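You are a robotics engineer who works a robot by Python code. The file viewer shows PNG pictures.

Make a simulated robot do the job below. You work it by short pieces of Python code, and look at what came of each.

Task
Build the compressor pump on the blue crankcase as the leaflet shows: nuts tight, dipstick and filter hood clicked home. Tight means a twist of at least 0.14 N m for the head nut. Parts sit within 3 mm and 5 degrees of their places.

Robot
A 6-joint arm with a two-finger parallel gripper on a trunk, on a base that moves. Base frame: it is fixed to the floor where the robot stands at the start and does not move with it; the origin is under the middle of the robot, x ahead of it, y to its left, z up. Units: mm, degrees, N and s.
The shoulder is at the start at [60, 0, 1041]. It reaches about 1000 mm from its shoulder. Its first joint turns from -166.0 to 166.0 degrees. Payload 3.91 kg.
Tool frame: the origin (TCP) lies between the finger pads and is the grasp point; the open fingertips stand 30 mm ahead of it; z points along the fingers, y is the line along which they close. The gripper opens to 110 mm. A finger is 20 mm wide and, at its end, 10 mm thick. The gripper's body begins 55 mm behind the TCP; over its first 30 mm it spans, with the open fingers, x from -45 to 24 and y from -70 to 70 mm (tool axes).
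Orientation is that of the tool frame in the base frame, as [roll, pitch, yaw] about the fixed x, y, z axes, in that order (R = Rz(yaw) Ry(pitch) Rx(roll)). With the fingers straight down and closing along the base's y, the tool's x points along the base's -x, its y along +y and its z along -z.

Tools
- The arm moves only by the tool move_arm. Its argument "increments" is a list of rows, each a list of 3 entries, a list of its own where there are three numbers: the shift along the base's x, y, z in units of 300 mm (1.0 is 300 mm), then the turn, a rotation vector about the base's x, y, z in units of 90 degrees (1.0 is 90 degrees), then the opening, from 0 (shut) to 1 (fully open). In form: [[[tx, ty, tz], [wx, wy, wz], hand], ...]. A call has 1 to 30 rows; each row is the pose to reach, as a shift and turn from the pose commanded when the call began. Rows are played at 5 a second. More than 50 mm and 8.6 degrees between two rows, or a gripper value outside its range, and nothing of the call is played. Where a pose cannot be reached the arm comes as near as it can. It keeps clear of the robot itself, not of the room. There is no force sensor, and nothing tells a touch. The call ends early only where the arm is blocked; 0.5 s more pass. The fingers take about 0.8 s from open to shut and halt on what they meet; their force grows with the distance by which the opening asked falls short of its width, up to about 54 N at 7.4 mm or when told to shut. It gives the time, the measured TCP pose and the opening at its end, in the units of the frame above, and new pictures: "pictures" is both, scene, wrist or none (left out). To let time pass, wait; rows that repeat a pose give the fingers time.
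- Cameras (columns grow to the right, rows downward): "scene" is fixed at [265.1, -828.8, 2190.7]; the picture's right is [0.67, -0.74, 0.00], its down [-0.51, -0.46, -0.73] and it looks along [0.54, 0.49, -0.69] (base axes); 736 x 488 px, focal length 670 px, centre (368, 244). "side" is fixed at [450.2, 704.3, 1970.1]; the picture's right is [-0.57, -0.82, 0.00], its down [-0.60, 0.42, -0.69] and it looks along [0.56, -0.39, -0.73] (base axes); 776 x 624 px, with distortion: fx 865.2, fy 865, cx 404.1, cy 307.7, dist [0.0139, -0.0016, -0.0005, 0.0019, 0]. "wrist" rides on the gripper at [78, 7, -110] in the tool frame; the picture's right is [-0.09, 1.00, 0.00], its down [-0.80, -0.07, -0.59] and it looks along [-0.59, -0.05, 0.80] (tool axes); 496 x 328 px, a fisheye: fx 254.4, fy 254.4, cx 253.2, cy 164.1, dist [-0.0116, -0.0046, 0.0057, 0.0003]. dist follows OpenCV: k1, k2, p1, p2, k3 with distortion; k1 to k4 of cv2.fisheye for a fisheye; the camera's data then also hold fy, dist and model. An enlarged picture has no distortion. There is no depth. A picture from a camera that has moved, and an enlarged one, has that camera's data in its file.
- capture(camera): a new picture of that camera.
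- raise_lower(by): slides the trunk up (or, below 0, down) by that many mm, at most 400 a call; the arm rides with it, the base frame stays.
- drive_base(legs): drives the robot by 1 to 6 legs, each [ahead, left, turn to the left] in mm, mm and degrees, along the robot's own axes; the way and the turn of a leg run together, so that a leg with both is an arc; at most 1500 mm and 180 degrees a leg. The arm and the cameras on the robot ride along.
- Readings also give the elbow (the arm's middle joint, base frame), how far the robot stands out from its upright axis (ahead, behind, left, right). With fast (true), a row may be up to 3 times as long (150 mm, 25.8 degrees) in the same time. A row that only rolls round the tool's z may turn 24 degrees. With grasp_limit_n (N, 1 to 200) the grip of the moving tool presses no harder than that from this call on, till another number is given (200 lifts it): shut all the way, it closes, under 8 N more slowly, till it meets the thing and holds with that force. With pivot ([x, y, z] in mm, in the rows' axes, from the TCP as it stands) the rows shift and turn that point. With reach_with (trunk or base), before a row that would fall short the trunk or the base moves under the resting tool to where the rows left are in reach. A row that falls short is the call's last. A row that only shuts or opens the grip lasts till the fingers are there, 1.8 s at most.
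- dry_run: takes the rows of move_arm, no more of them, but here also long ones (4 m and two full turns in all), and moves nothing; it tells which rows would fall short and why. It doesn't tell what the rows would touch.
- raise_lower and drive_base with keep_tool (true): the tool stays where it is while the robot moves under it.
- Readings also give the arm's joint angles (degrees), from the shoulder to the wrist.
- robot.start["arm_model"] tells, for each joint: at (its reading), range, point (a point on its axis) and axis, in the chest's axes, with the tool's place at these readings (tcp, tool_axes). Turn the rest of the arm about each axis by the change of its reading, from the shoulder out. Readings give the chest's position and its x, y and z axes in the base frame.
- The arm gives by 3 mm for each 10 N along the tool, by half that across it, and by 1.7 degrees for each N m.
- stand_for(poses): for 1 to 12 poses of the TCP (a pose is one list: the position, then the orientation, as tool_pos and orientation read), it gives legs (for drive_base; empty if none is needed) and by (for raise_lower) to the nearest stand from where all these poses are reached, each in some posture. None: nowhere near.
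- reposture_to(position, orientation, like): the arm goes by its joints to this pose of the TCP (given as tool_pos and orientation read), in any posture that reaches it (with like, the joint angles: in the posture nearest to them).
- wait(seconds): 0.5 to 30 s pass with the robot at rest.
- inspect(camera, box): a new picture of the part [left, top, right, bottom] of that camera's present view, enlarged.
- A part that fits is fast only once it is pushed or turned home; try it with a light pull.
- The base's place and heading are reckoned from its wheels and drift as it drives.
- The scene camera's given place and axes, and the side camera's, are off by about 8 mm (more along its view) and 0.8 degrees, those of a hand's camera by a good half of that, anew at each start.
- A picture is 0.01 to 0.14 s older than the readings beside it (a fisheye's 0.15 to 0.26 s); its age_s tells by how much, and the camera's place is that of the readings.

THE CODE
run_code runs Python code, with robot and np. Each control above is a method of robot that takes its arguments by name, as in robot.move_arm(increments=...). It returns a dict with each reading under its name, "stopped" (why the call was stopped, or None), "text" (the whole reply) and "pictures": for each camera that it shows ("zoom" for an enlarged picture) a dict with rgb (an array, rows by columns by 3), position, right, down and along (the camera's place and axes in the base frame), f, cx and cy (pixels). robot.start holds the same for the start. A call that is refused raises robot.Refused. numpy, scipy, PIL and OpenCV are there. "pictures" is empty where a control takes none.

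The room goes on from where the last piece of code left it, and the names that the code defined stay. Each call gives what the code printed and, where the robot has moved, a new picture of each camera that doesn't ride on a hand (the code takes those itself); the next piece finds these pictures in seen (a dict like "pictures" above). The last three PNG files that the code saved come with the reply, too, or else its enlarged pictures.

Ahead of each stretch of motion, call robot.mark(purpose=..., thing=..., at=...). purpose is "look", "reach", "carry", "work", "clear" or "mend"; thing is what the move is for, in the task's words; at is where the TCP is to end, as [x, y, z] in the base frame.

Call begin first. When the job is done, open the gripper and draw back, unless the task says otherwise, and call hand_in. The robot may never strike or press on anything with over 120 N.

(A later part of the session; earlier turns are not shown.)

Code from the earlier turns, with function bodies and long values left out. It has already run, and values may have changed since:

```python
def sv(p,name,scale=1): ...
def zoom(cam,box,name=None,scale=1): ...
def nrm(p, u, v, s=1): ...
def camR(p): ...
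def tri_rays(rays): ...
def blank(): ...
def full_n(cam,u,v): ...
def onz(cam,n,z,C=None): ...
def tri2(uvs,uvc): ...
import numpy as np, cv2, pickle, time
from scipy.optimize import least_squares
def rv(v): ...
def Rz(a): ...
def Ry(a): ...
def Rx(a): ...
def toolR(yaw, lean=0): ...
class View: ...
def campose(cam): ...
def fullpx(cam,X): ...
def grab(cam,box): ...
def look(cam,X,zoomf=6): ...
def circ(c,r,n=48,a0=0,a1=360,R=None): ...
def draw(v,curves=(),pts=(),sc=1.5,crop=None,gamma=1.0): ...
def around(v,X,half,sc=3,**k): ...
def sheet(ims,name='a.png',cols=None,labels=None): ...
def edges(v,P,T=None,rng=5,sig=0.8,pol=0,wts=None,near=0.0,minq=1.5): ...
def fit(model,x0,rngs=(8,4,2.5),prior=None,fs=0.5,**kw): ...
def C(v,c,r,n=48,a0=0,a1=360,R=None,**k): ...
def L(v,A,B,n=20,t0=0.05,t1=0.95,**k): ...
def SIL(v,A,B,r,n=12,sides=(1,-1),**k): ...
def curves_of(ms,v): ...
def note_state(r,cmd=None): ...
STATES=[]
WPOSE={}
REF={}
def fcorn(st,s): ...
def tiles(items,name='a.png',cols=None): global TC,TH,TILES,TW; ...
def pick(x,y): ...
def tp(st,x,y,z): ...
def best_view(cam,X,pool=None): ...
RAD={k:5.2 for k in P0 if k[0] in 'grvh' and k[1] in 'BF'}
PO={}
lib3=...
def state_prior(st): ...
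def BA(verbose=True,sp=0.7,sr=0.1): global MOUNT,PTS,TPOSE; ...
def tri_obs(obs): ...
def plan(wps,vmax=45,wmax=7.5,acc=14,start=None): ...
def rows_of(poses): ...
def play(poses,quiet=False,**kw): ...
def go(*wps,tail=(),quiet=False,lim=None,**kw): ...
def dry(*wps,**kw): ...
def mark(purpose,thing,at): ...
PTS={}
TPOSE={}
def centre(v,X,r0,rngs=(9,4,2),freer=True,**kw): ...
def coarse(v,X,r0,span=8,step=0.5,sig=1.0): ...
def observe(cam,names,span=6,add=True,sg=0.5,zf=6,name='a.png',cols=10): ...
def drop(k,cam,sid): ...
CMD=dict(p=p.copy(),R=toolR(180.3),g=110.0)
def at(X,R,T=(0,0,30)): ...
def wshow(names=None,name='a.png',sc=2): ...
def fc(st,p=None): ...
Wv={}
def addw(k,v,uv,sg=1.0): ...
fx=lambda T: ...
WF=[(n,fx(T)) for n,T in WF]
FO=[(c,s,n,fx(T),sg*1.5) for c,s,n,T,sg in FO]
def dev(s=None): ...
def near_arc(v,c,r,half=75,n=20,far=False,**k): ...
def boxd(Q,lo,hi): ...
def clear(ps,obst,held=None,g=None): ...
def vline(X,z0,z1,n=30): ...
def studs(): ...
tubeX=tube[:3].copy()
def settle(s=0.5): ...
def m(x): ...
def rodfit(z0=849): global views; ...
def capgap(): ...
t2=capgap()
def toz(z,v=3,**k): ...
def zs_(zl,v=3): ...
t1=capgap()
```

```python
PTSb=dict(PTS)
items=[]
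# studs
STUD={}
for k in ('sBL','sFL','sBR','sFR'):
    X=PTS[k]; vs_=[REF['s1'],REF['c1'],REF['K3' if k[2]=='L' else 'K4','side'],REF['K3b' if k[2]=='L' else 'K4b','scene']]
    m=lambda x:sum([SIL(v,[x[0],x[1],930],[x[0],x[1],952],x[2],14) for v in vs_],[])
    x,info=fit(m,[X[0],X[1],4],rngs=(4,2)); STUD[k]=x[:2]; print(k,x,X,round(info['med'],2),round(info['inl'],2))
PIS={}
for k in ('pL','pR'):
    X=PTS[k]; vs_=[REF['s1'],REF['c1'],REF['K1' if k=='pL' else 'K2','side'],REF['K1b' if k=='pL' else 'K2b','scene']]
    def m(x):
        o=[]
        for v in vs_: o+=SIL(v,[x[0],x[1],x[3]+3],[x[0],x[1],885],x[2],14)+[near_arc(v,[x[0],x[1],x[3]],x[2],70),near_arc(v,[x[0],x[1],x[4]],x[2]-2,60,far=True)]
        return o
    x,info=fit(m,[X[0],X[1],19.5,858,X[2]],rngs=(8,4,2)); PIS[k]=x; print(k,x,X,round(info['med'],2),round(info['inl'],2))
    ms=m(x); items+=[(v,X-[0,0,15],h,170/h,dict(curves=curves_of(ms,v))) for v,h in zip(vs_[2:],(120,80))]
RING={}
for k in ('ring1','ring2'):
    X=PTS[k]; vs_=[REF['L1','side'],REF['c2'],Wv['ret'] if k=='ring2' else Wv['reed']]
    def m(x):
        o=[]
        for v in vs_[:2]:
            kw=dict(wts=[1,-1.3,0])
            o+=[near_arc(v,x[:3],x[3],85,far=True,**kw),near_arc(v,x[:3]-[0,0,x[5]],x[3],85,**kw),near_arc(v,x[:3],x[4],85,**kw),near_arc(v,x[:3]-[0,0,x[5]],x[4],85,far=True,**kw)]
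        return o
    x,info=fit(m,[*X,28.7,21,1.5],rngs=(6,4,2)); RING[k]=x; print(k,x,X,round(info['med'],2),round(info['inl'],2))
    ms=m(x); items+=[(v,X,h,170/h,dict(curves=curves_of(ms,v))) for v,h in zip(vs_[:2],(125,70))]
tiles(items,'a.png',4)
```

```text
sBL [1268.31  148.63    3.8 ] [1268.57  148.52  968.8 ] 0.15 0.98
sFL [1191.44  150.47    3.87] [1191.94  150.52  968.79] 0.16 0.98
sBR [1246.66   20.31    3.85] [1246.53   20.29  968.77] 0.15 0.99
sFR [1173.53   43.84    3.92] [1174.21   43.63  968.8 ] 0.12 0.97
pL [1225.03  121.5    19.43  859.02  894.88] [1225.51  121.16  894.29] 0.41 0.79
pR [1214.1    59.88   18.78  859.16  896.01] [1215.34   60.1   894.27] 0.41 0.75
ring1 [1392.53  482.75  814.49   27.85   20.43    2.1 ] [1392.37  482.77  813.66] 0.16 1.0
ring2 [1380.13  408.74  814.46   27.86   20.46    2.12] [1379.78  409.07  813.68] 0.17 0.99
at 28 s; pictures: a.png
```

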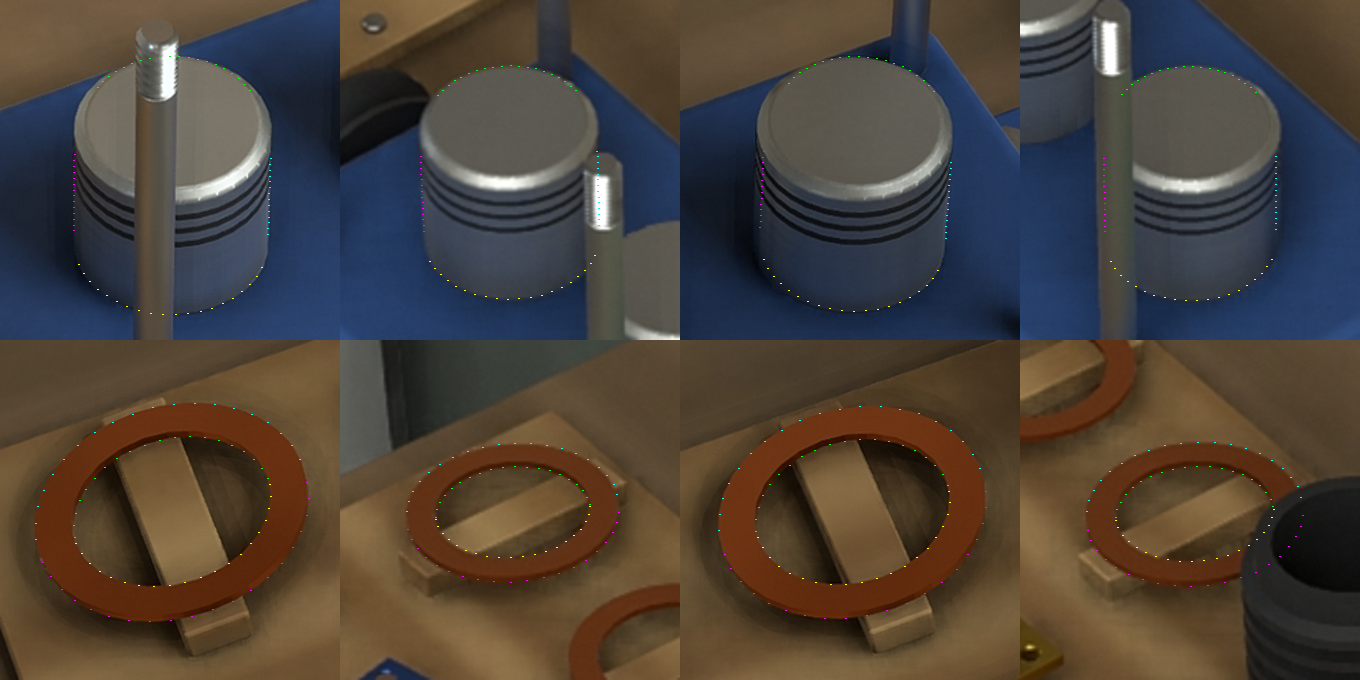

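```python
lib6=r'''
FEAT={}   # name -> (function(v,X)->curves, size in mm)
def featcurves(k,v,X):
    return FEAT[k][0](v,X) if k in FEAT else [C(v,X,RAD[k],40)]
def fsize(k): return FEAT[k][1] if k in FEAT else RAD[k]
def coarse2(k,v,X,span,step=0.4):
    img=v.fl(1.0); gx=cv2.Sobel(img,cv2.CV_32F,1,0)/8; gy=cv2.Sobel(img,cv2.CV_32F,0,1)/8
    ms=featcurves(k,v,X); P=np.vstack([m[1] for m in ms]);T=np.vstack([m[2] for m in ms]); t=v.proj(T)-v.proj(P); t/=np.linalg.norm(t,axis=1)[:,None]
    g=np.arange(-span,span+.01,step);D=np.array([[a,b,0] for a in g for b in g])
    Q=v.proj((P[None]+D[:,None]).reshape(-1,3)).reshape(len(D),-1,2).astype(np.float32)
    a=cv2.remap(gx,Q[...,0],Q[...,1],cv2.INTER_LINEAR);b=cv2.remap(gy,Q[...,0],Q[...,1],cv2.INTER_LINEAR)
    s=np.sqrt(np.linalg.norm(-a*t[None,:,1,None]+b*t[None,:,0,None],axis=2)).mean(1)
    return np.asarray(X)+D[s.argmax()]
def wvisible(X,size=5):
    o,R=campose('wrist')
    if (X-o)@R[:,2]<30: return False
    q=fullpx('wrist',circ(X,size,8)); st=STATES[-1]
    if q[:,0].min()<12 or q[:,0].max()>484 or q[:,1].min()<5 or np.hypot(q[:,0]-253,q[:,1]-164).max()>262: return False
    if ((q[:,1]>196-(q[:,0]-85)*0.066)&(q[:,0]>65)&(q[:,0]<430)).any() or q[:,1].max()>235: return False
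    p,Rt=tool_of(o,R); c=fullpx('wrist',X)[0]
    for s in (1,-1):
        B=np.array([[x,s*(st['g']/2+y),z] for x in (-11,11) for y in (-1,16) for z in (31,0,-40)])
        hull=cv2.convexHull(fullpx('wrist',p+B@Rt.T).astype(np.float32))
        if cv2.pointPolygonTest(hull,(float(c[0]),float(c[1])),False)>=0: return False
        if size<10 and any(cv2.pointPolygonTest(hull,(float(a),float(b)),False)>=0 for a,b in q): return False
    return True
def tool_of(o,R):
    Rt=R@MOUNT[1].T; return o-Rt@MOUNT[0],Rt
def locate(names,span=4,keep=False,name=None,sp=1.0,sr=0.1,cols=10,force=()):
    """tool pose of the present state from known features in the wrist camera"""
    sid=len(STATES)-1; WPOSE.pop(sid,None); campose('wrist'); st=STATES[-1]
    p0,R0=state_prior(st); WPOSE[sid]=(p0+R0@MOUNT[0],R0@MOUNT[1])
    obs={};items=[];vs=[]
    for k in names:
        X=PTS[k]
        if k not in force and not wvisible(X,fsize(k)): continue
        v=None
        for q in vs:
            uv=q.proj(circ(X,fsize(k)+span,8))
            if uv.min()>3 and uv.max()<492: v=q
        if v is None:
            q=fullpx('wrist',circ(X,fsize(k)+span,12)); ext=max(np.ptp(q[:,0]),np.ptp(q[:,1]),82)/2+1; c=(q.max(0)+q.min(0))/2
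            v=grab('wrist',[c[0]-ext,c[1]-ext,c[0]+ext,c[1]+ext]); vs.append(v)
        Y=coarse2(k,v,X,span)
        x,info=fit(lambda x:featcurves(k,v,np.array([x[0],x[1],X[2]])),Y[:2],rngs=(3,2)); Y=np.array([x[0],x[1],X[2]])
        if not info['inl']>0.55: continue
        obs[k]=('wrist',sid,v.n(v.proj(Y)[0]),max(0.5/v.f,0.15/np.linalg.norm(X-v.pose()[0])))
        h=int(fsize(k)*v.f/((X-v.pose()[0])@v.pose()[1][:,2])*1.4)+4
        items.append(around(v,v.proj(Y)[0] if False else Y,h,50/h,curves=[m[1][::2] for m in featcurves(k,v,Y)]))
    def res(y,det=False):
        p=p0+y[:3];R=rv(y[3:]*1e-3)@R0;o=p+R@MOUNT[0];Rc=R@MOUNT[1];r=[]
        for k,ob in obs.items():
            Y=(PTS[k]-o)@Rc; r.append((Y[:2]/Y[2]-ob[2])/ob[3])
        if det: return {k:round(float(np.linalg.norm(q)),1) for k,q in zip(obs,r)}
        return np.concatenate(r+[y[:3]/sp,y[3:]/(sr*17.45)])
    s=least_squares(res,np.zeros(6),loss='soft_l1',f_scale=1.5); s=least_squares(res,s.x,loss='cauchy',f_scale=2.0); y=s.x
    p=p0+y[:3];R=rv(y[3:]*1e-3)@R0; TPOSE[sid]=(p,R); WPOSE[sid]=(p+R@MOUNT[0],R@MOUNT[1])
    rr=res(y,True); sd=np.sqrt(np.diag(np.linalg.inv(s.jac.T@s.jac)))[:3]
    print('locate',rr,'vs reading',y,'sd',sd); dev(sid)
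    if keep:
        for k,o in obs.items():
            if k in PO and rr[k]<5: PO[k]=[q for q in PO[k] if q[:2]!=o[:2]]+[o]
    if name and items: sheet(items,name,min(cols,len(items)),labels=list(obs))
    return p,R
def ringcurves(v,X,ro=27.87,ri=20.45,t=2.1,half=85):
    kw=dict(wts=[1,-1.3,0]); d=np.array([0,0,t])
    return [near_arc(v,X,ro,half,far=True,**kw),near_arc(v,X-d,ro,half,**kw),near_arc(v,X,ri,half,**kw),near_arc(v,X-d,ri,half,far=True,**kw)]
def near_arc(v,c,r,half=75,n=20,far=False,**k):
    d=v.pose()[0]-np.asarray(c); a=np.degrees(np.arctan2(d[1],d[0]))+(180 if far else 0)
    return C(v,c,r,n,a-half,a+half,**k)
'''
open('lib.py','a').write(lib6); exec(lib6)
for k in ('ring1','ring2'):
    FEAT[k]=(ringcurves,28); PTS[k]=RING[k][:3].copy()
    PO[k]=[(v.cam,0,v.n(v.proj(PTS[k])[0]),0.4/v.f) for v in (REF['L1','side'],REF['c2'])]
drop('dstick','wrist',1); PO.pop('dstick')
def frame():
    global CC,U,W,HEAD
    b=(STUD['sBL']+STUD['sBR'])/2; f=(STUD['sFL']+STUD['sFR'])/2; CC=np.append((b+f)/2,0)
    u=(STUD['sBR']-STUD['sBL'])+(STUD['sFR']-STUD['sFL']); u/=np.linalg.norm(u); U=np.append(u,0); W=np.array([-u[1],u[0],0]); HEAD=np.degrees(np.arctan2(W[1],W[0]))
frame(); print(CC,U,W,HEAD)
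def K(u,w,z): return CC+u*U+w*W+np.array([0,0,z])
Rr=toolR(180+HEAD,-12)
OFF=np.array([1.5,1.2,0])
pg=at([*PTS['ring2'][:2],809.4],Rr,(0.8,0,30))-OFF
pstart=CMD['p'].copy()
ph=pg+[0,0,22]
mark('clear','dipstick',pstart+[0,0,130])
wps=[dict(p=pstart+[0,0,45]+8*U,g=34,r=25,v=25),dict(p=pstart+[10,20,165],R=toolR(245,15),g=45,r=70),dict(p=[1345,330,1020],R=toolR(180,-8),g=63,r=110),dict(p=ph+[0,0,45],R=Rr,r=30),dict(p=ph,v=25)]
ps=[(CMD['p'].copy(),CMD['R'],32.0)]+plan(wps,start=(CMD['p'],CMD['R'],32.0))
ob=studs(); ob['cyl']=(np.vstack([circ(PTS['cyl1'],29,16),circ(PTS['cyl2'],29,16)]),0)
clear(ps,ob)
mark('reach','ring gasket',ph)
play(ps); settle()
locate(['ring1','ring2','nut1','nut2','nut3','nut4','cyl1','cyl2'],keep=True,name='b.png'); wshow()
```

```text
[1219.99   90.81    0.  ] [-0.17 -0.99  0.  ] [ 0.99 -0.17  0.  ] -9.558934114944279
clearance [(('cyl', 'finger'), 3.8), (('sFR', 'finger'), 16.3), (('sBR', 'body'), 18.4), (('sBR', 'finger'), 20.0), (('sFR', 'body'), 28.8)]
sid 21 t 34.0 rows 23 p [1385.3  408.6  862.2] p-cmd [-0.25  2.23  1.62] rot [0.11 0.08 0.04] g 63.1 q [-25.8, 64.0, 0.0, 52.2, 7.4, 73.7, 32.8] chest z 1042.1
sid 22 t 34.5 p-cmd [-0.35  2.23  1.62] rot [0.11 0.08 0.04] g 63.1
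locate {'ring1': 0.3, 'ring2': 0.9, 'cyl1': 0.3} vs reading [ 0.18  0.68  0.95 -0.13 -0.14 -0.02] sd [0.1  0.14 0.18]
state 22 true-cmd [0.49 2.79 1.73] rot [0.07 0.07 0.16]
at 34 s; pictures: scene, side, b.png, a.png
```

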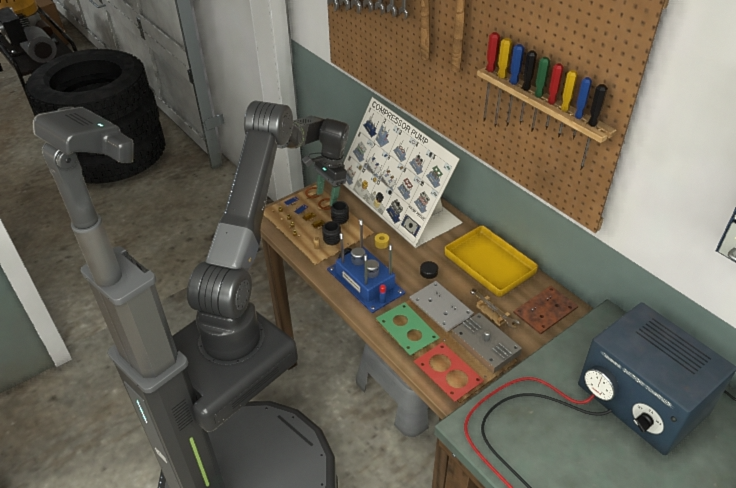

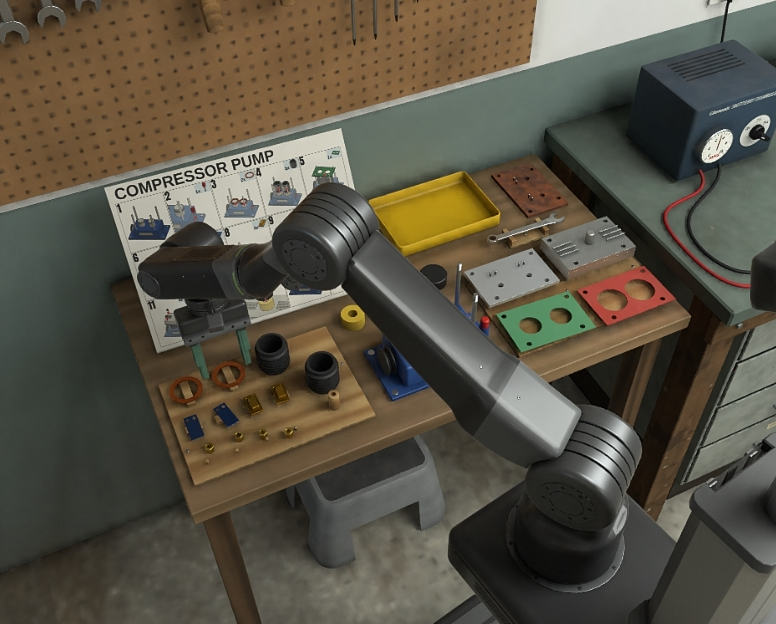

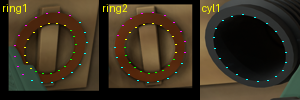

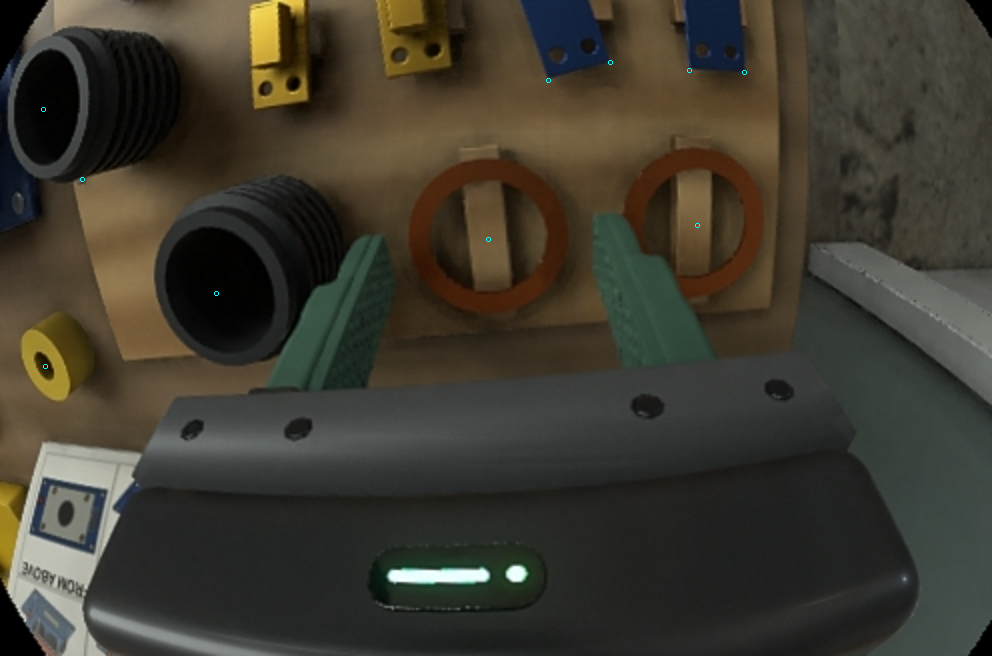

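```python
def fcorners(sid=None,g=None):
    sid=len(STATES)-1 if sid is None else sid
    p,R=TPOSE[sid]; g=STATES[sid]['g'] if g is None else g
    return np.array([p+R@np.array([x,s*(g/2+0.6),30]) for s in (1,-1) for x in(9.7,-9.7)])
F=fcorners()
vs=look('side',F.mean(0)); vc=look('scene',F.mean(0))
tiles([(vs,F[:2].mean(0),45,6,dict(pts=[F],gamma=0.7)),(vs,F[2:].mean(0),45,6,dict(pts=[F],gamma=0.7)),(vc,F[:2].mean(0),45,6,dict(pts=[F],gamma=0.7))],'a.png')
```

```text
at 34 s; pictures: a.png
```

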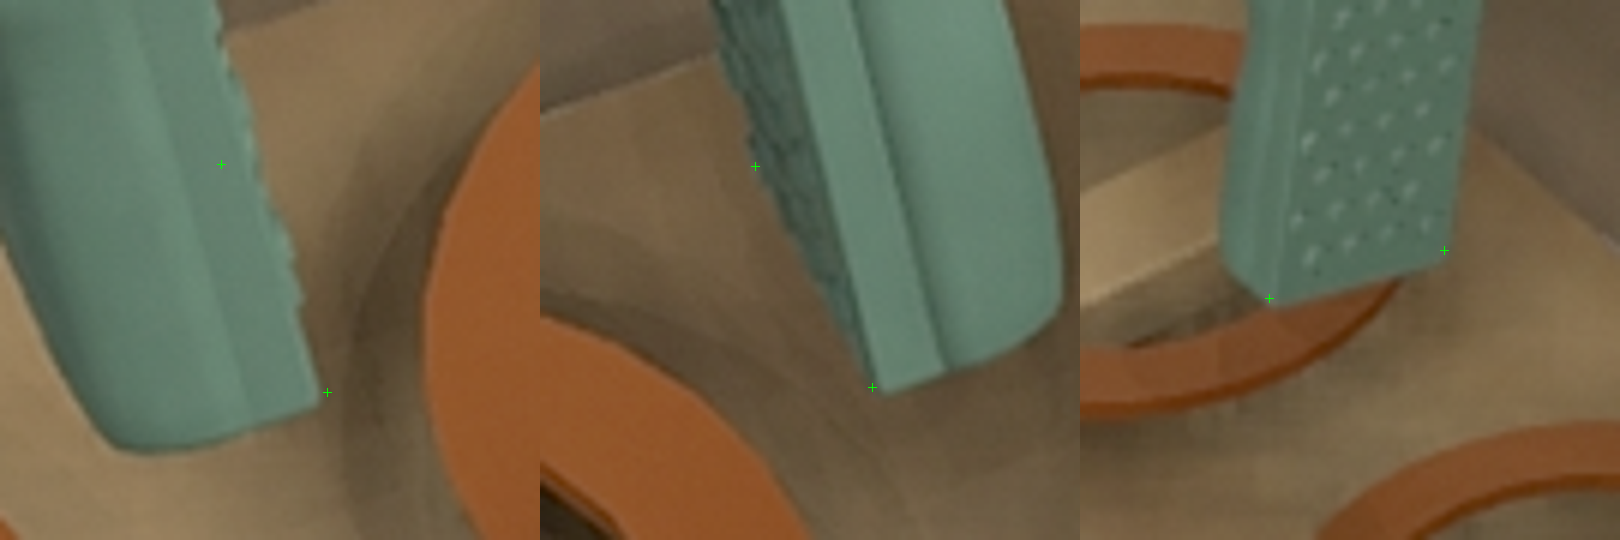

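```python
WF=[(n,np.array([T[0],np.sign(T[1])*(abs(T[1])+0.5),30])) for n,T in WF]
FO=[(c,s,n,np.array([T[0],np.sign(T[1])*(abs(T[1])+0.5),30]),sg) for c,s,n,T,sg in FO]
g=STATES[-1]['g']/2+1.1
for (x,y),T in [((320,407),(9.7,g,30)),((886,395),(9.7,-g,30)),((1276,310),(9.7,g,30)),((1446,263),(-9.7,g,30))]:
    v,uv=pick(x,y); FO.append((v.cam,v.sid,v.n(uv),np.array(T),0.6/v.f))
def fcorners(sid=None,g=None):
    sid=len(STATES)-1 if sid is None else sid
    p,R=TPOSE[sid]; g=STATES[sid]['g'] if g is None else g
    return np.array([p+R@np.array([x,s*(g/2+1.1),30]) for s in (1,-1) for x in(9.7,-9.7)])
F=fcorners(); vw=look('wrist',F.mean(0),2.5)
tiles([(vw,F[:2].mean(0),60,4,dict(pts=[F],gamma=0.7)),(vw,F[2:].mean(0),60,4,dict(pts=[F],gamma=0.7))],'a.png')
# add reed corners and the filter as further ties
RAD['filt']=8.75
locate(['ring1','ring2','cyl1','cyl2','filt'],keep=True,force=['cyl2'])
```

```text
locate {'ring1': 0.5, 'ring2': 1.4, 'cyl1': 0.8, 'cyl2': 1.2, 'filt': 0.9} vs reading [0.2  0.39 0.93 4.2  0.57 1.6 ] sd [0.1  0.11 0.16]
state 22 true-cmd [0.51 2.5  1.7 ] rot [0.32 0.11 0.25]
at 34 s; pictures: a.png
```

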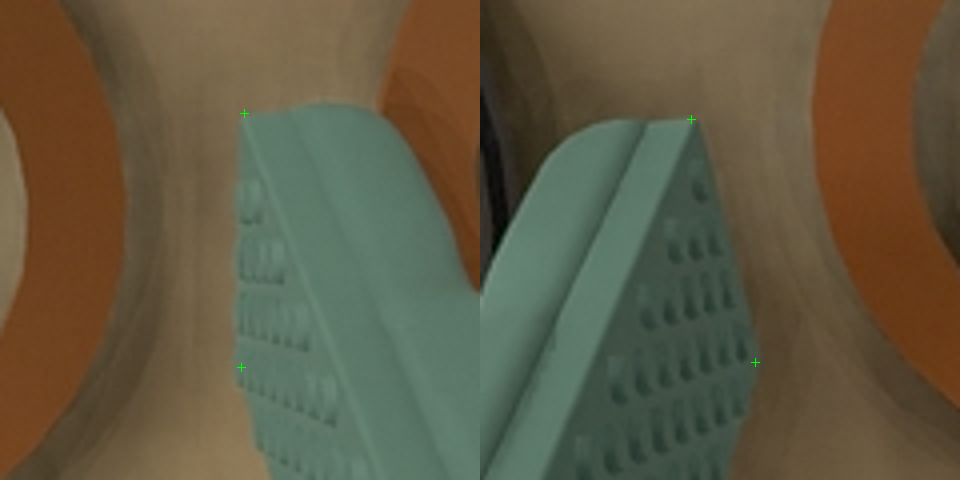

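```python
for (x,y),T in [((244,113),(9.7,g,30)),((697,119),(9.7,-g,30)),((756,361),(-9.7,-g,30))]:
    v,uv=pick(x,y); WF.append((v.n(uv),np.array(T)))
src=lib3[lib3.index('def BA('):lib3.index('def tri_obs')].replace("x[18+6*i:21+6*i]/sp","x[18+6*i:21+6*i]/SPR.get(s,sp)").replace("n,0.002,","n,0.0012,")
exec(src); open('lib.py','a').write('\n'+src)
SPR={0:1.2,1:1.5}
for k in ('cyl1','cyl2'):
    PO[k]=[(c,s,n,sg*2) for c,s,n,sg in PO[k]]
BA()
for s in (4,6,22): dev(s)
def refit_static():
    for k in ('sBL','sFL','sBR','sFR'):
        X=PTS[k]; vs_=[REF['s1'],REF['c1'],REF['K3' if k[2]=='L' else 'K4','side'],REF['K3b' if k[2]=='L' else 'K4b','scene']]
        m=lambda x:sum([SIL(v,[x[0],x[1],930],[x[0],x[1],952],x[2],14) for v in vs_],[])
        x,info=fit(m,[X[0],X[1],4],rngs=(4,2)); STUD[k]=x[:2]; print(k,x,X,round(info['med'],2),round(info['inl'],2))
    frame(); print(CC,HEAD,[((STUD[k]-CC[:2])@U[:2],(STUD[k]-CC[:2])@W[:2]) for k in STUD])
    vs_=[REF['s1'],REF['c1'],REF['K1','side'],REF['K1b','scene']]
    def m(x):
        o=[]
        for v in vs_: o+=SIL(v,[x[0],x[1],x[3]+3],[x[0],x[1],880],x[2],14)+[near_arc(v,[x[0],x[1],x[3]],x[2],70)]
        return o
    x,info=fit(m,[*K(-31,0,0)[:2],19.5,859],rngs=(4,2)); print('pL',x,K(-31,0,0))
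refit_static()
print(PTS['ring1'],PTS['ring2'],PTS['pL'],PTS['dip'],PTS['nut1'])
blank()
```

```text
cost 33.5 median 0.42 n 149
cams [-5.93 -1.15  4.52  0.16  2.47 -7.05 -6.47 -2.65  5.39 11.58  7.22  4.61]
mount [ -4.34   2.79  -2.31 -14.33   2.42   1.87]
state 0 [ 1.16  0.64 -0.74 -0.23 -0.38 -0.39]
state 1 [ 0.42  0.27 -0.11 -0.04  0.58 -1.02]
state 4 [-0.17  0.17  0.24  0.08  0.2   0.69]
state 6 [-0.37 -0.88  0.08  0.14 -0.35 -0.38]
state 22 [ 0.14  0.33 -0.1   1.02  0.32  0.95]
worst [(('wfinger', array([  9.7, -18.2,  30. ])), np.float64(1.9)), (('e1FR', 'side', 0), np.float64(1.7)), (('vFR', 'wrist', 0), np.float64(1.7)), (('wfinger', array([ 9.7, 18.2, 30. ])), np.float64(1.6)), (('e2FR', 'scene', 0), np.float64(1.4)), (('e2BL', 'side', 0), np.float64(1.3))]
sd [2.39 2.26 2.08 1.22 1.66 1.46 2.63 2.11 2.73 1.08 1.6  1.22 0.29 0.25 0.23 1.27 1.86 1.16]
state 4 true-cmd [2.72 1.48 0.37] rot [ 0.14 -0.09 -0.01]
state 6 true-cmd [ 1.98  0.58 -0.41] rot [ 0.16 -0.1  -0.04]
state 22 true-cmd [0.45 2.44 0.68] rot [0.14 0.1  0.21]
sBL [1268.05  148.5     3.8 ] [1268.29  148.43  969.21] 0.14 0.99
sFL [1191.19  150.33    3.87] [1191.66  150.41  969.21] 0.17 0.99
sBR [1246.49   20.13    3.85] [1246.34   20.15  969.18] 0.14 1.0
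sFR [1173.34   43.66    3.92] [1173.99   43.49  969.21] 0.13 0.99
[1219.77   90.65    0.  ] -9.51858052798777 [(np.float64(-65.03283288955063), np.float64(38.051799705863935)), (np.float64(-54.12841706316477), np.float64(-38.051799705863715)), (np.float64(65.13496737397256), np.float64(38.01676915131548)), (np.float64(54.02628257874275), np.float64(-38.01676915131525))]
pL [1224.66  121.45   19.38  859.4 ] [1224.89  121.23    0.  ]
[1391.97  482.56  815.01] [1379.56  408.56  815.03] [1225.24  121.02  894.69] [1192.25   -0.31  846.9 ] [1264.28  502.52  816.68]
at 34 s; pictures: z.png
```

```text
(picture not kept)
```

```python
def off(): 
    s=len(STATES)-1; return TPOSE[s][0]-STATES[s]['cmd']['p']
OFFr=off()
pg=at([*PTS['ring2'][:2],809.9],Rr,(0.8,0,30))-OFFr
mark('reach','ring gasket',pg)
go(dict(p=pg,v=12),tail=[0],lim=20)
print(STATES[-1]['g'])
X=PTS['ring2']
vw=look('wrist',X,2.5); vs=look('side',X)
tiles([(vw,X,200,1.3,dict(gamma=0.8)),(vs,X,170,1.5,dict(gamma=0.8))],'a.png')
Rp=toolR(90+HEAD,-12)
OFFk=np.array([2.0,1.2,0.3])
for z in (900,880,863):
    p=at(K(-31,0,z),Rp,(0.8,0,30)); clear([(p,Rp,63)],studs())
```

```text
sid 23 t 36.8 rows 4 p [1385.6  406.5  840.4] p-cmd [-0.43  1.54  2.  ] rot [ 0.1  -0.02  0.04] g 55.2 q [-25.6, 65.8, 0.0, 52.3, 7.4, 71.7, 32.4] chest z 1042.1
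55.2
clearance [(('sFL', 'finger'), 10.3), (('sFR', 'body'), 20.2), (('sBL', 'finger'), 21.0), (('sFL', 'body'), 25.3), (('sBR', 'body'), 30.7)]
clearance [(('sFL', 'finger'), 10.4), (('sFL', 'body'), 14.5), (('sFR', 'body'), 15.8), (('sFR', 'upper'), 16.5), (('sBL', 'finger'), 21.1)]
clearance [(('sFR', 'upper'), 7.2), (('sFL', 'finger'), 10.3), (('sFR', 'body'), 12.4), (('sFL', 'body'), 14.3), (('sFL', 'upper'), 16.1)]
at 37 s; pictures: scene, side, a.png
```

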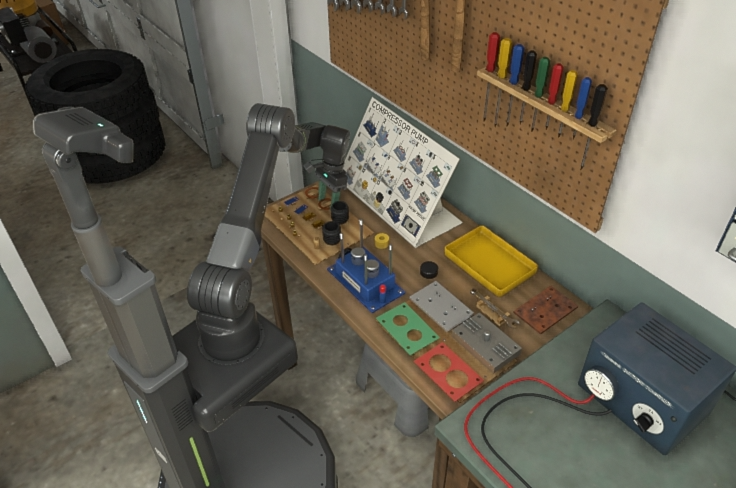

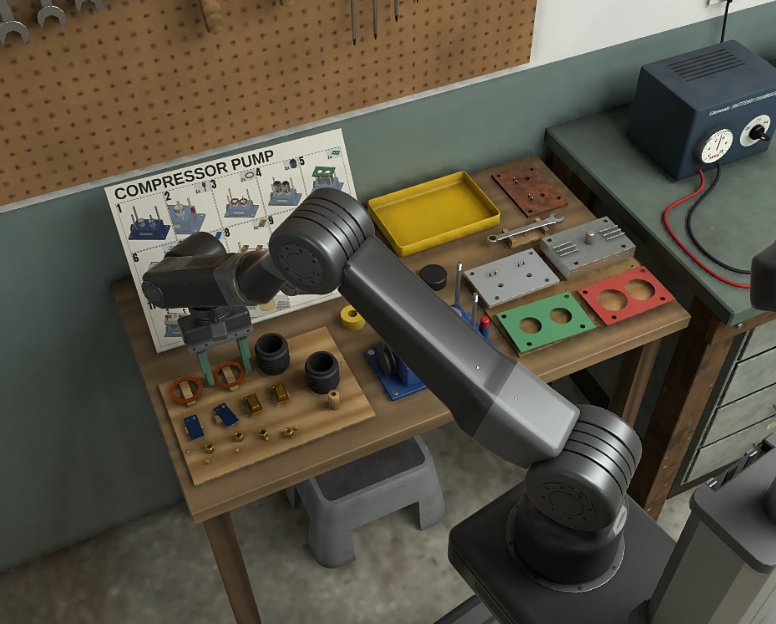

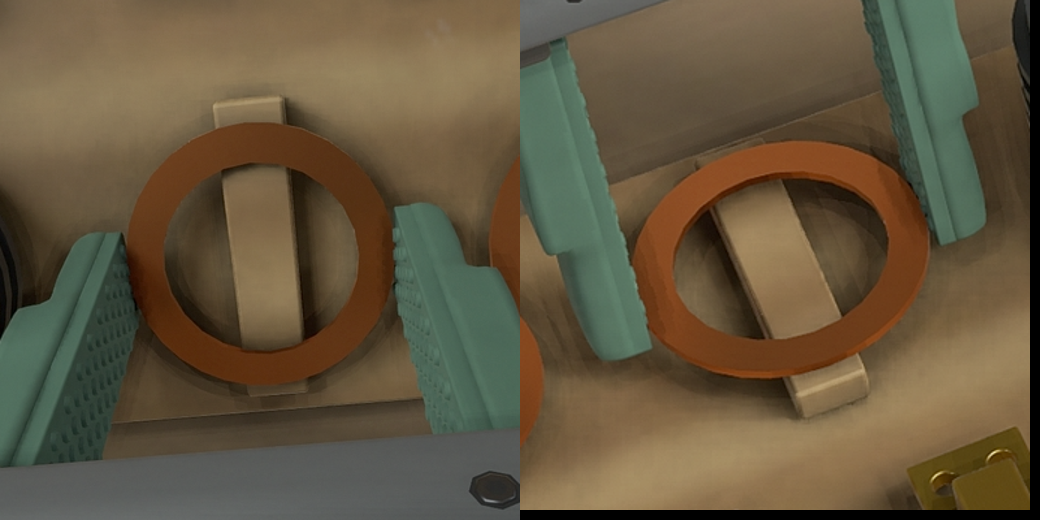

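```python
Rp=toolR(90+HEAD,-12)
ph=at(K(-31,0,900),Rp,(0.8,0,30))-OFFk
p0=CMD['p'].copy()
wps=[dict(p=p0+[0,0,15],v=12),dict(p=p0+[-10,-5,130],r=70),dict(p=[ph[0]+10,ph[1]+20,1065],R=Rp,r=60),dict(p=ph+[0,0,80],r=20),dict(p=ph,v=30)]
wps[0]['r']=5
ps=plan(wps); ob=studs(); ob['cyl']=(np.vstack([circ(PTS['cyl1'],29,16),circ(PTS['cyl2'],29,16)]),0)
clear(ps,ob,held=([-22,-22,18],[22,22,34]),g=55)
mark('carry','ring gasket',ph)
play(ps); settle()
wshow()
X=K(-31,0,900)
vw=look('wrist',X,2.2); vs=look('side',X); vc=look('scene',X); vg=look('side',K(0,0,980),3)
tiles([(vw,X,200,1.2,dict(gamma=0.8)),(vs,X,160,1.5,dict(gamma=0.8)),(vc,X,120,2,dict(gamma=0.8)),(vg,K(0,0,980),240,1,dict(gamma=0.7))],'b.png')
```

```text
clearance [(('cyl', 'finger'), 6.3), (('sFL', 'held'), 10.2), (('sFL', 'finger'), 11.8), (('sFR', 'body'), 18.7), (('sBL', 'held'), 18.8)]
sid 24 t 42.8 rows 24 p [1220.8  115.7  927.6] p-cmd [-0.93  2.6  -1.28] rot [ 0.1  -0.02  0.02] g 55.2 q [4.6, 34.3, 0.0, 98.9, 16.5, 46.9, 83.8] chest z 1042.0
sid 25 t 43.3 p-cmd [-0.23  2.6  -0.28] rot [ 0.1  -0.02  0.02] g 55.2
at 43 s; pictures: scene, side, a.png, b.png
```

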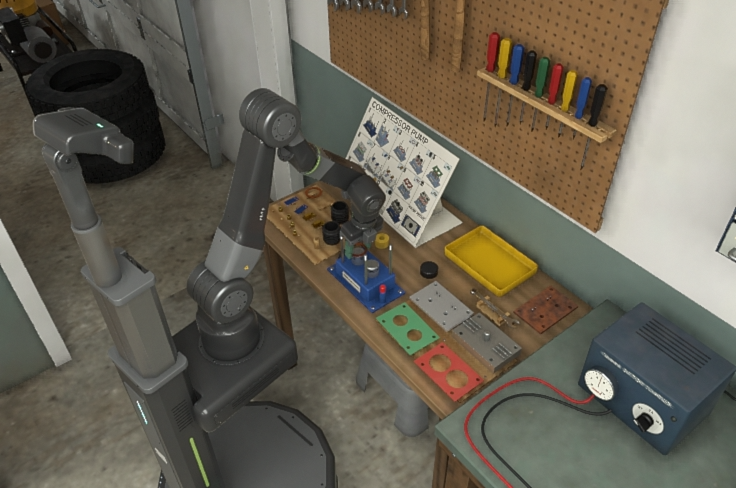

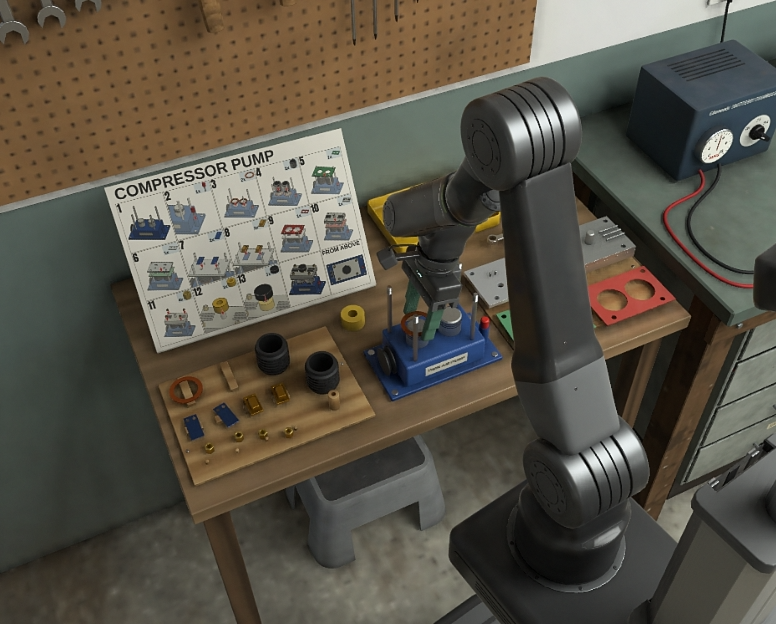

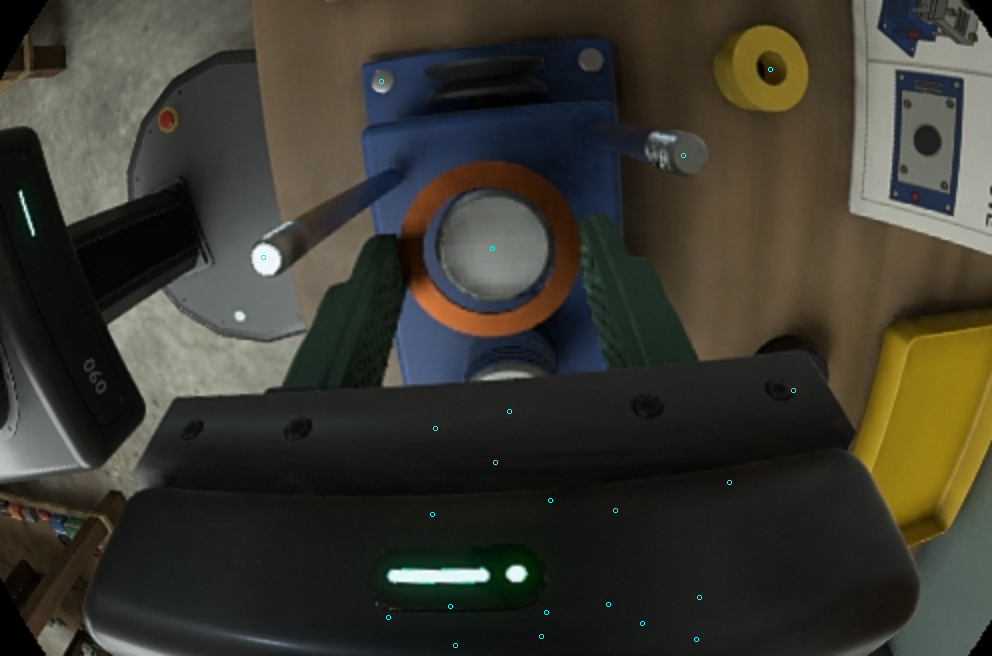

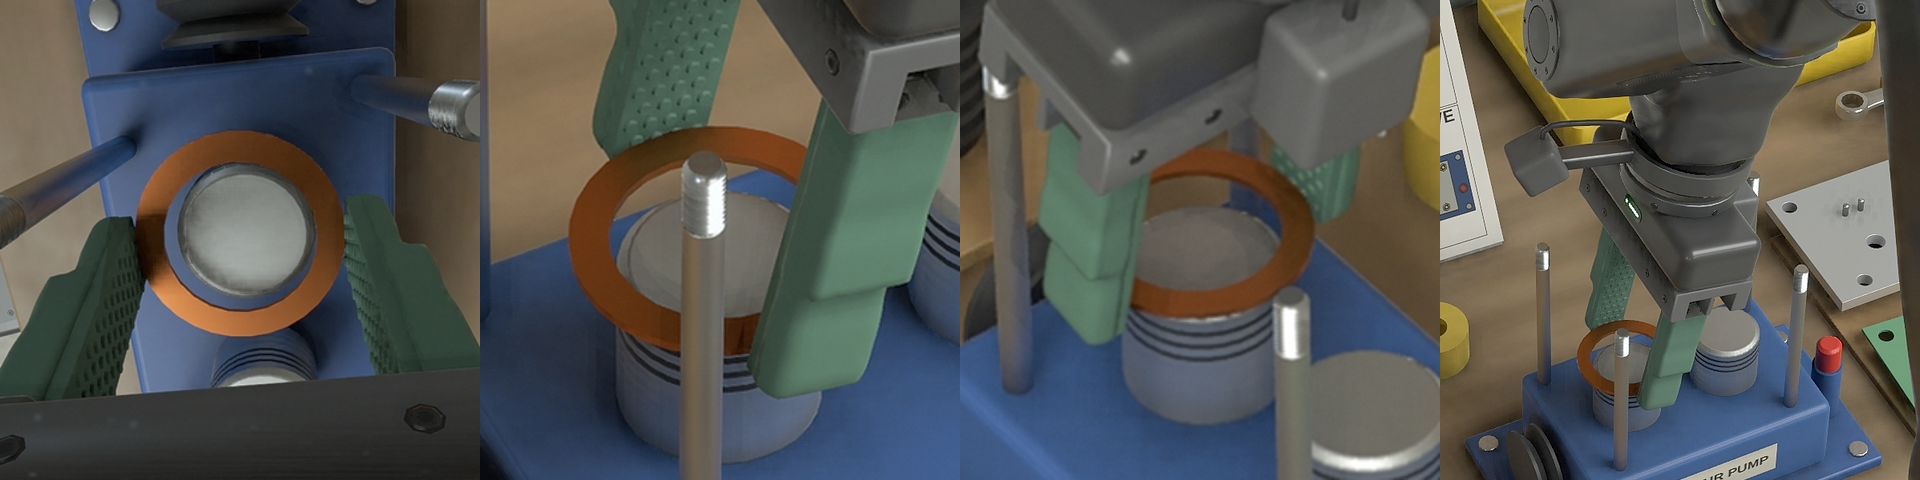

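```python
for k in STUD: PTS[k]=np.append(STUD[k],969.2); RAD[k]=3.1
PTS['pL']=K(-31,0,895.2); PTS['pR']=K(31,0,895.2); RAD['pL']=RAD['pR']=17.5
locate(['sFL','sBL','bFL','filt','pL'],name='b.png')
def ringfit(X0,views):
    def m(x):
        R=rv(np.array([x[3],x[4],0])*0.01745);o=[];X=np.array(x[:3]);d=R[:,2]*2.1;kw=dict(wts=[1,-1,0],R=R,minq=3)
        for v in views:
            o+=[near_arc(v,X,27.87,80,far=True,**kw),near_arc(v,X-d,27.87,80,**kw),near_arc(v,X,20.45,80,**kw),near_arc(v,X-d,20.45,80,far=True,**kw)]
        return o
    x,info=fit(m,[*X0,0,0],rngs=(10,5,2.5)); print('ring',x,round(info['med'],2),round(info['inl'],2))
    ms=m(x); tiles([(v,X0,h,200/h,dict(curves=curves_of(ms,v))) for v,h in zip(views,(110,120,80))],'a.png')
    return x
x=ringfit(K(-31,0,905),[vw,vs,vc]); print(x[:3]-PTS['pL'])
```

```text
locate {'sFL': 2.6, 'sBL': 33.6, 'bFL': 0.4, 'filt': 0.2, 'pL': 2.6} vs reading [ 0.14 -0.09 -0.56 -1.3   1.89 -0.48] sd [0.21 0.16 0.31]
state 25 true-cmd [ 1.12  2.09 -1.47] rot [-0.01  0.08  0.09]
ring [1223.97  122.4   903.46   -0.69    0.61] 0.32 0.88
[-0.92  1.17  8.26]
at 43 s; pictures: b.png, a.png
```

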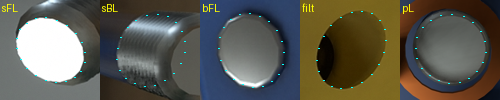

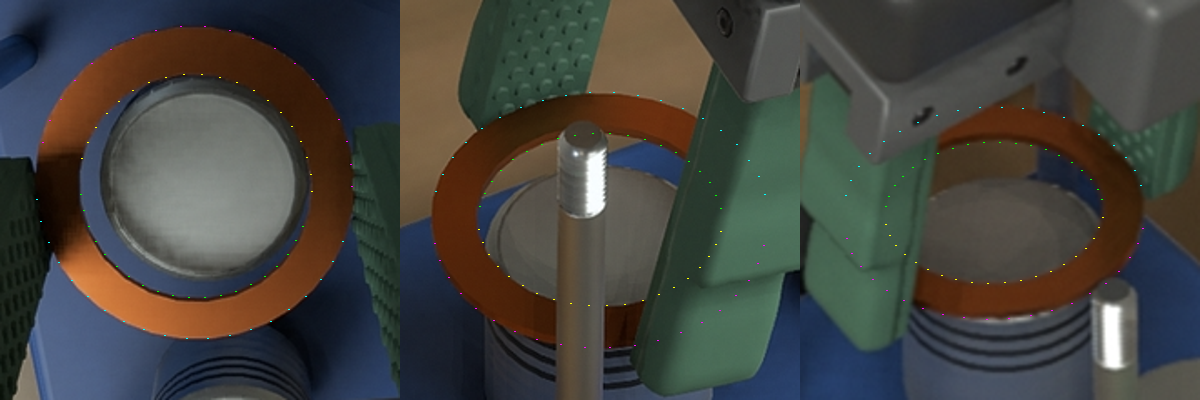

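```python
d=PTS['pL']-x[:3]; d[2]=0
low=fcorners()[:,2].min(); print(low)
p0=CMD['p'].copy(); pe=p0+d+[0,0,861.2-low]
mark('carry','ring gasket',pe)
go(dict(p=p0+d+[0,0,-3],r=2,v=4),dict(p=p0+d+[0,0,-12],v=4,r=2),dict(p=pe,v=9)); settle()
X=K(-31,0,868)
vw=look('wrist',X,2.2); vs=look('side',X); vc=look('scene',X)
locate(['bFL','filt'])
x=ringfit(X,[vw,vs,vc]); print(x[:3]-PTS['pL'])
```

```text
896.0105576694045
sid 26 t 45.0 rows 6 p [1222.7  114.3  895.3] p-cmd [0.04 2.37 1.23] rot [ 0.1  -0.02  0.02] g 55.2 q [4.8, 38.4, 0.0, 99.3, 17.9, 42.6, 81.7] chest z 1042.1
sid 27 t 45.5 p-cmd [-0.36  2.17  1.13] rot [ 0.1  -0.02 -0.08] g 55.2
locate {'bFL': 0.1, 'filt': 0.1} vs reading [ 0.27  0.81 -0.34  0.11  0.01 -0.03] sd [0.23 0.17 0.25]
state 27 true-cmd [0.94 2.42 0.25] rot [0.05 0.02 0.08]
ring [1224.87  121.66  870.9     2.18    1.21] 0.3 0.85
[ -0.02   0.44 -24.3 ]
at 45 s; pictures: scene, side, a.png
```

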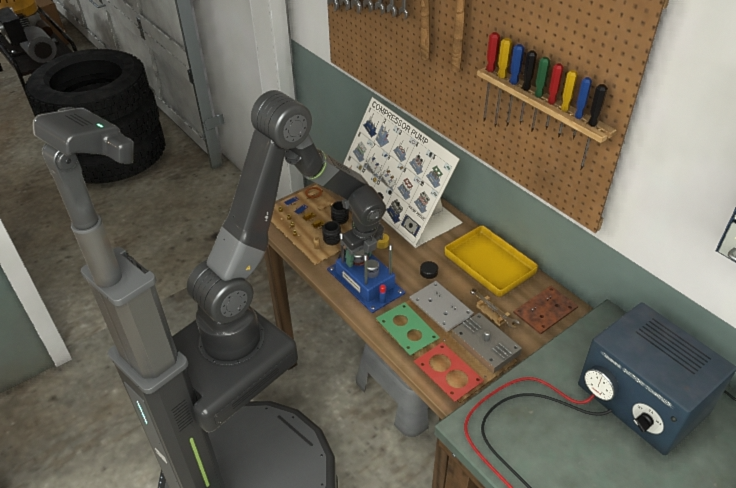

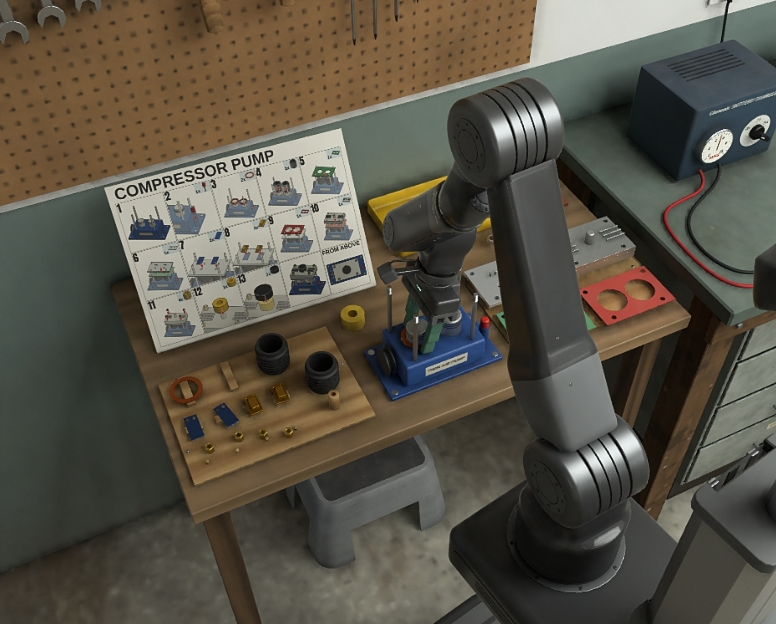

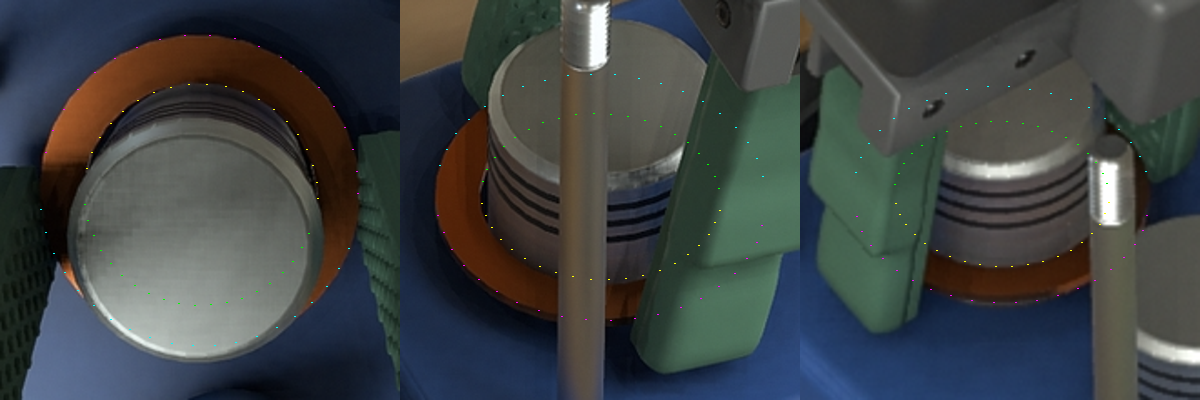

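```python
def opened(g,n=1): return [(CMD['p'].copy(),CMD['R'],float(g))]*n
def release_and(g,wps,**k): return opened(g)+plan(wps,start=(CMD['p'],CMD['R'],float(g)),**k)
pg=at([*PTS['ring1'][:2],809.7],Rr,(0.8,0,30))-OFFr
p0=CMD['p'].copy()
mark('clear','ring gasket',p0+[0,0,130])
play(opened(63))
wps=[dict(p=p0+[0,0,110],r=20,v=35),dict(p=p0+[15,30,165],r=50),dict(p=pg+[-8,-10,150],R=Rr,r=90),dict(p=pg+[0,0,22],r=10),dict(p=pg,v=11)]
ps=plan(wps); clear(ps,ob)
mark('reach','ring gasket',pg)
play(ps); settle()
locate(['ring1','cyl1','nut1','nut2'])
print('tips',fcorners().mean(0),'ring',PTS['ring1'])
X=PTS['ring1']
vw=look('wrist',X,2.5); vs=look('side',X); vc=look('scene',K(-31,0,868))
tiles([(vw,X,200,1.1,dict(gamma=0.8)),(vs,X,170,1.3,dict(gamma=0.8)),(vc,K(-31,0,868),110,2,dict(curves=[circ(K(-31,0,861.4),27.9)]))],'a.png')
```

```text
sid 28 t 46.4 rows 1 p [1221.3  115.1  893.7] p-cmd [-1.36  3.17 -0.37] rot [ 0.11  0.08 -0.06] g 63.2 q [4.9, 38.5, 0.0, 99.4, 17.9, 42.5, 81.6] chest z 1042.1
clearance [(('sFR', 'upper'), 9.8), (('sFR', 'body'), 11.9), (('sFL', 'finger'), 12.4), (('sFL', 'body'), 16.8), (('sBR', 'upper'), 18.6)]
sid 29 t 52.4 rows 25 p [1399.3  481.1  841.1] p-cmd [0.86 2.15 2.9 ] rot [ 0.19 -0.03  0.12] g 63.2 q [-30.5, 70.7, 0.0, 40.9, 8.1, 77.5, 38.0] chest z 1041.8
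sid 30 t 52.9 p-cmd [0.86 2.25 3.  ] rot [ 0.19 -0.03  0.12] g 63.2
locate {'ring1': 0.0} vs reading [ 0.2   0.13  0.04  0.01 -0.01 -0.  ] sd [0.29 0.18 0.97]
state 30 true-cmd [1.48 1.92 1.88] rot [ 0.16 -0.04  0.1 ]
tips [1393.79  481.98  810.74] ring [1391.97  482.56  815.01]
at 53 s; pictures: scene, side, a.png
```

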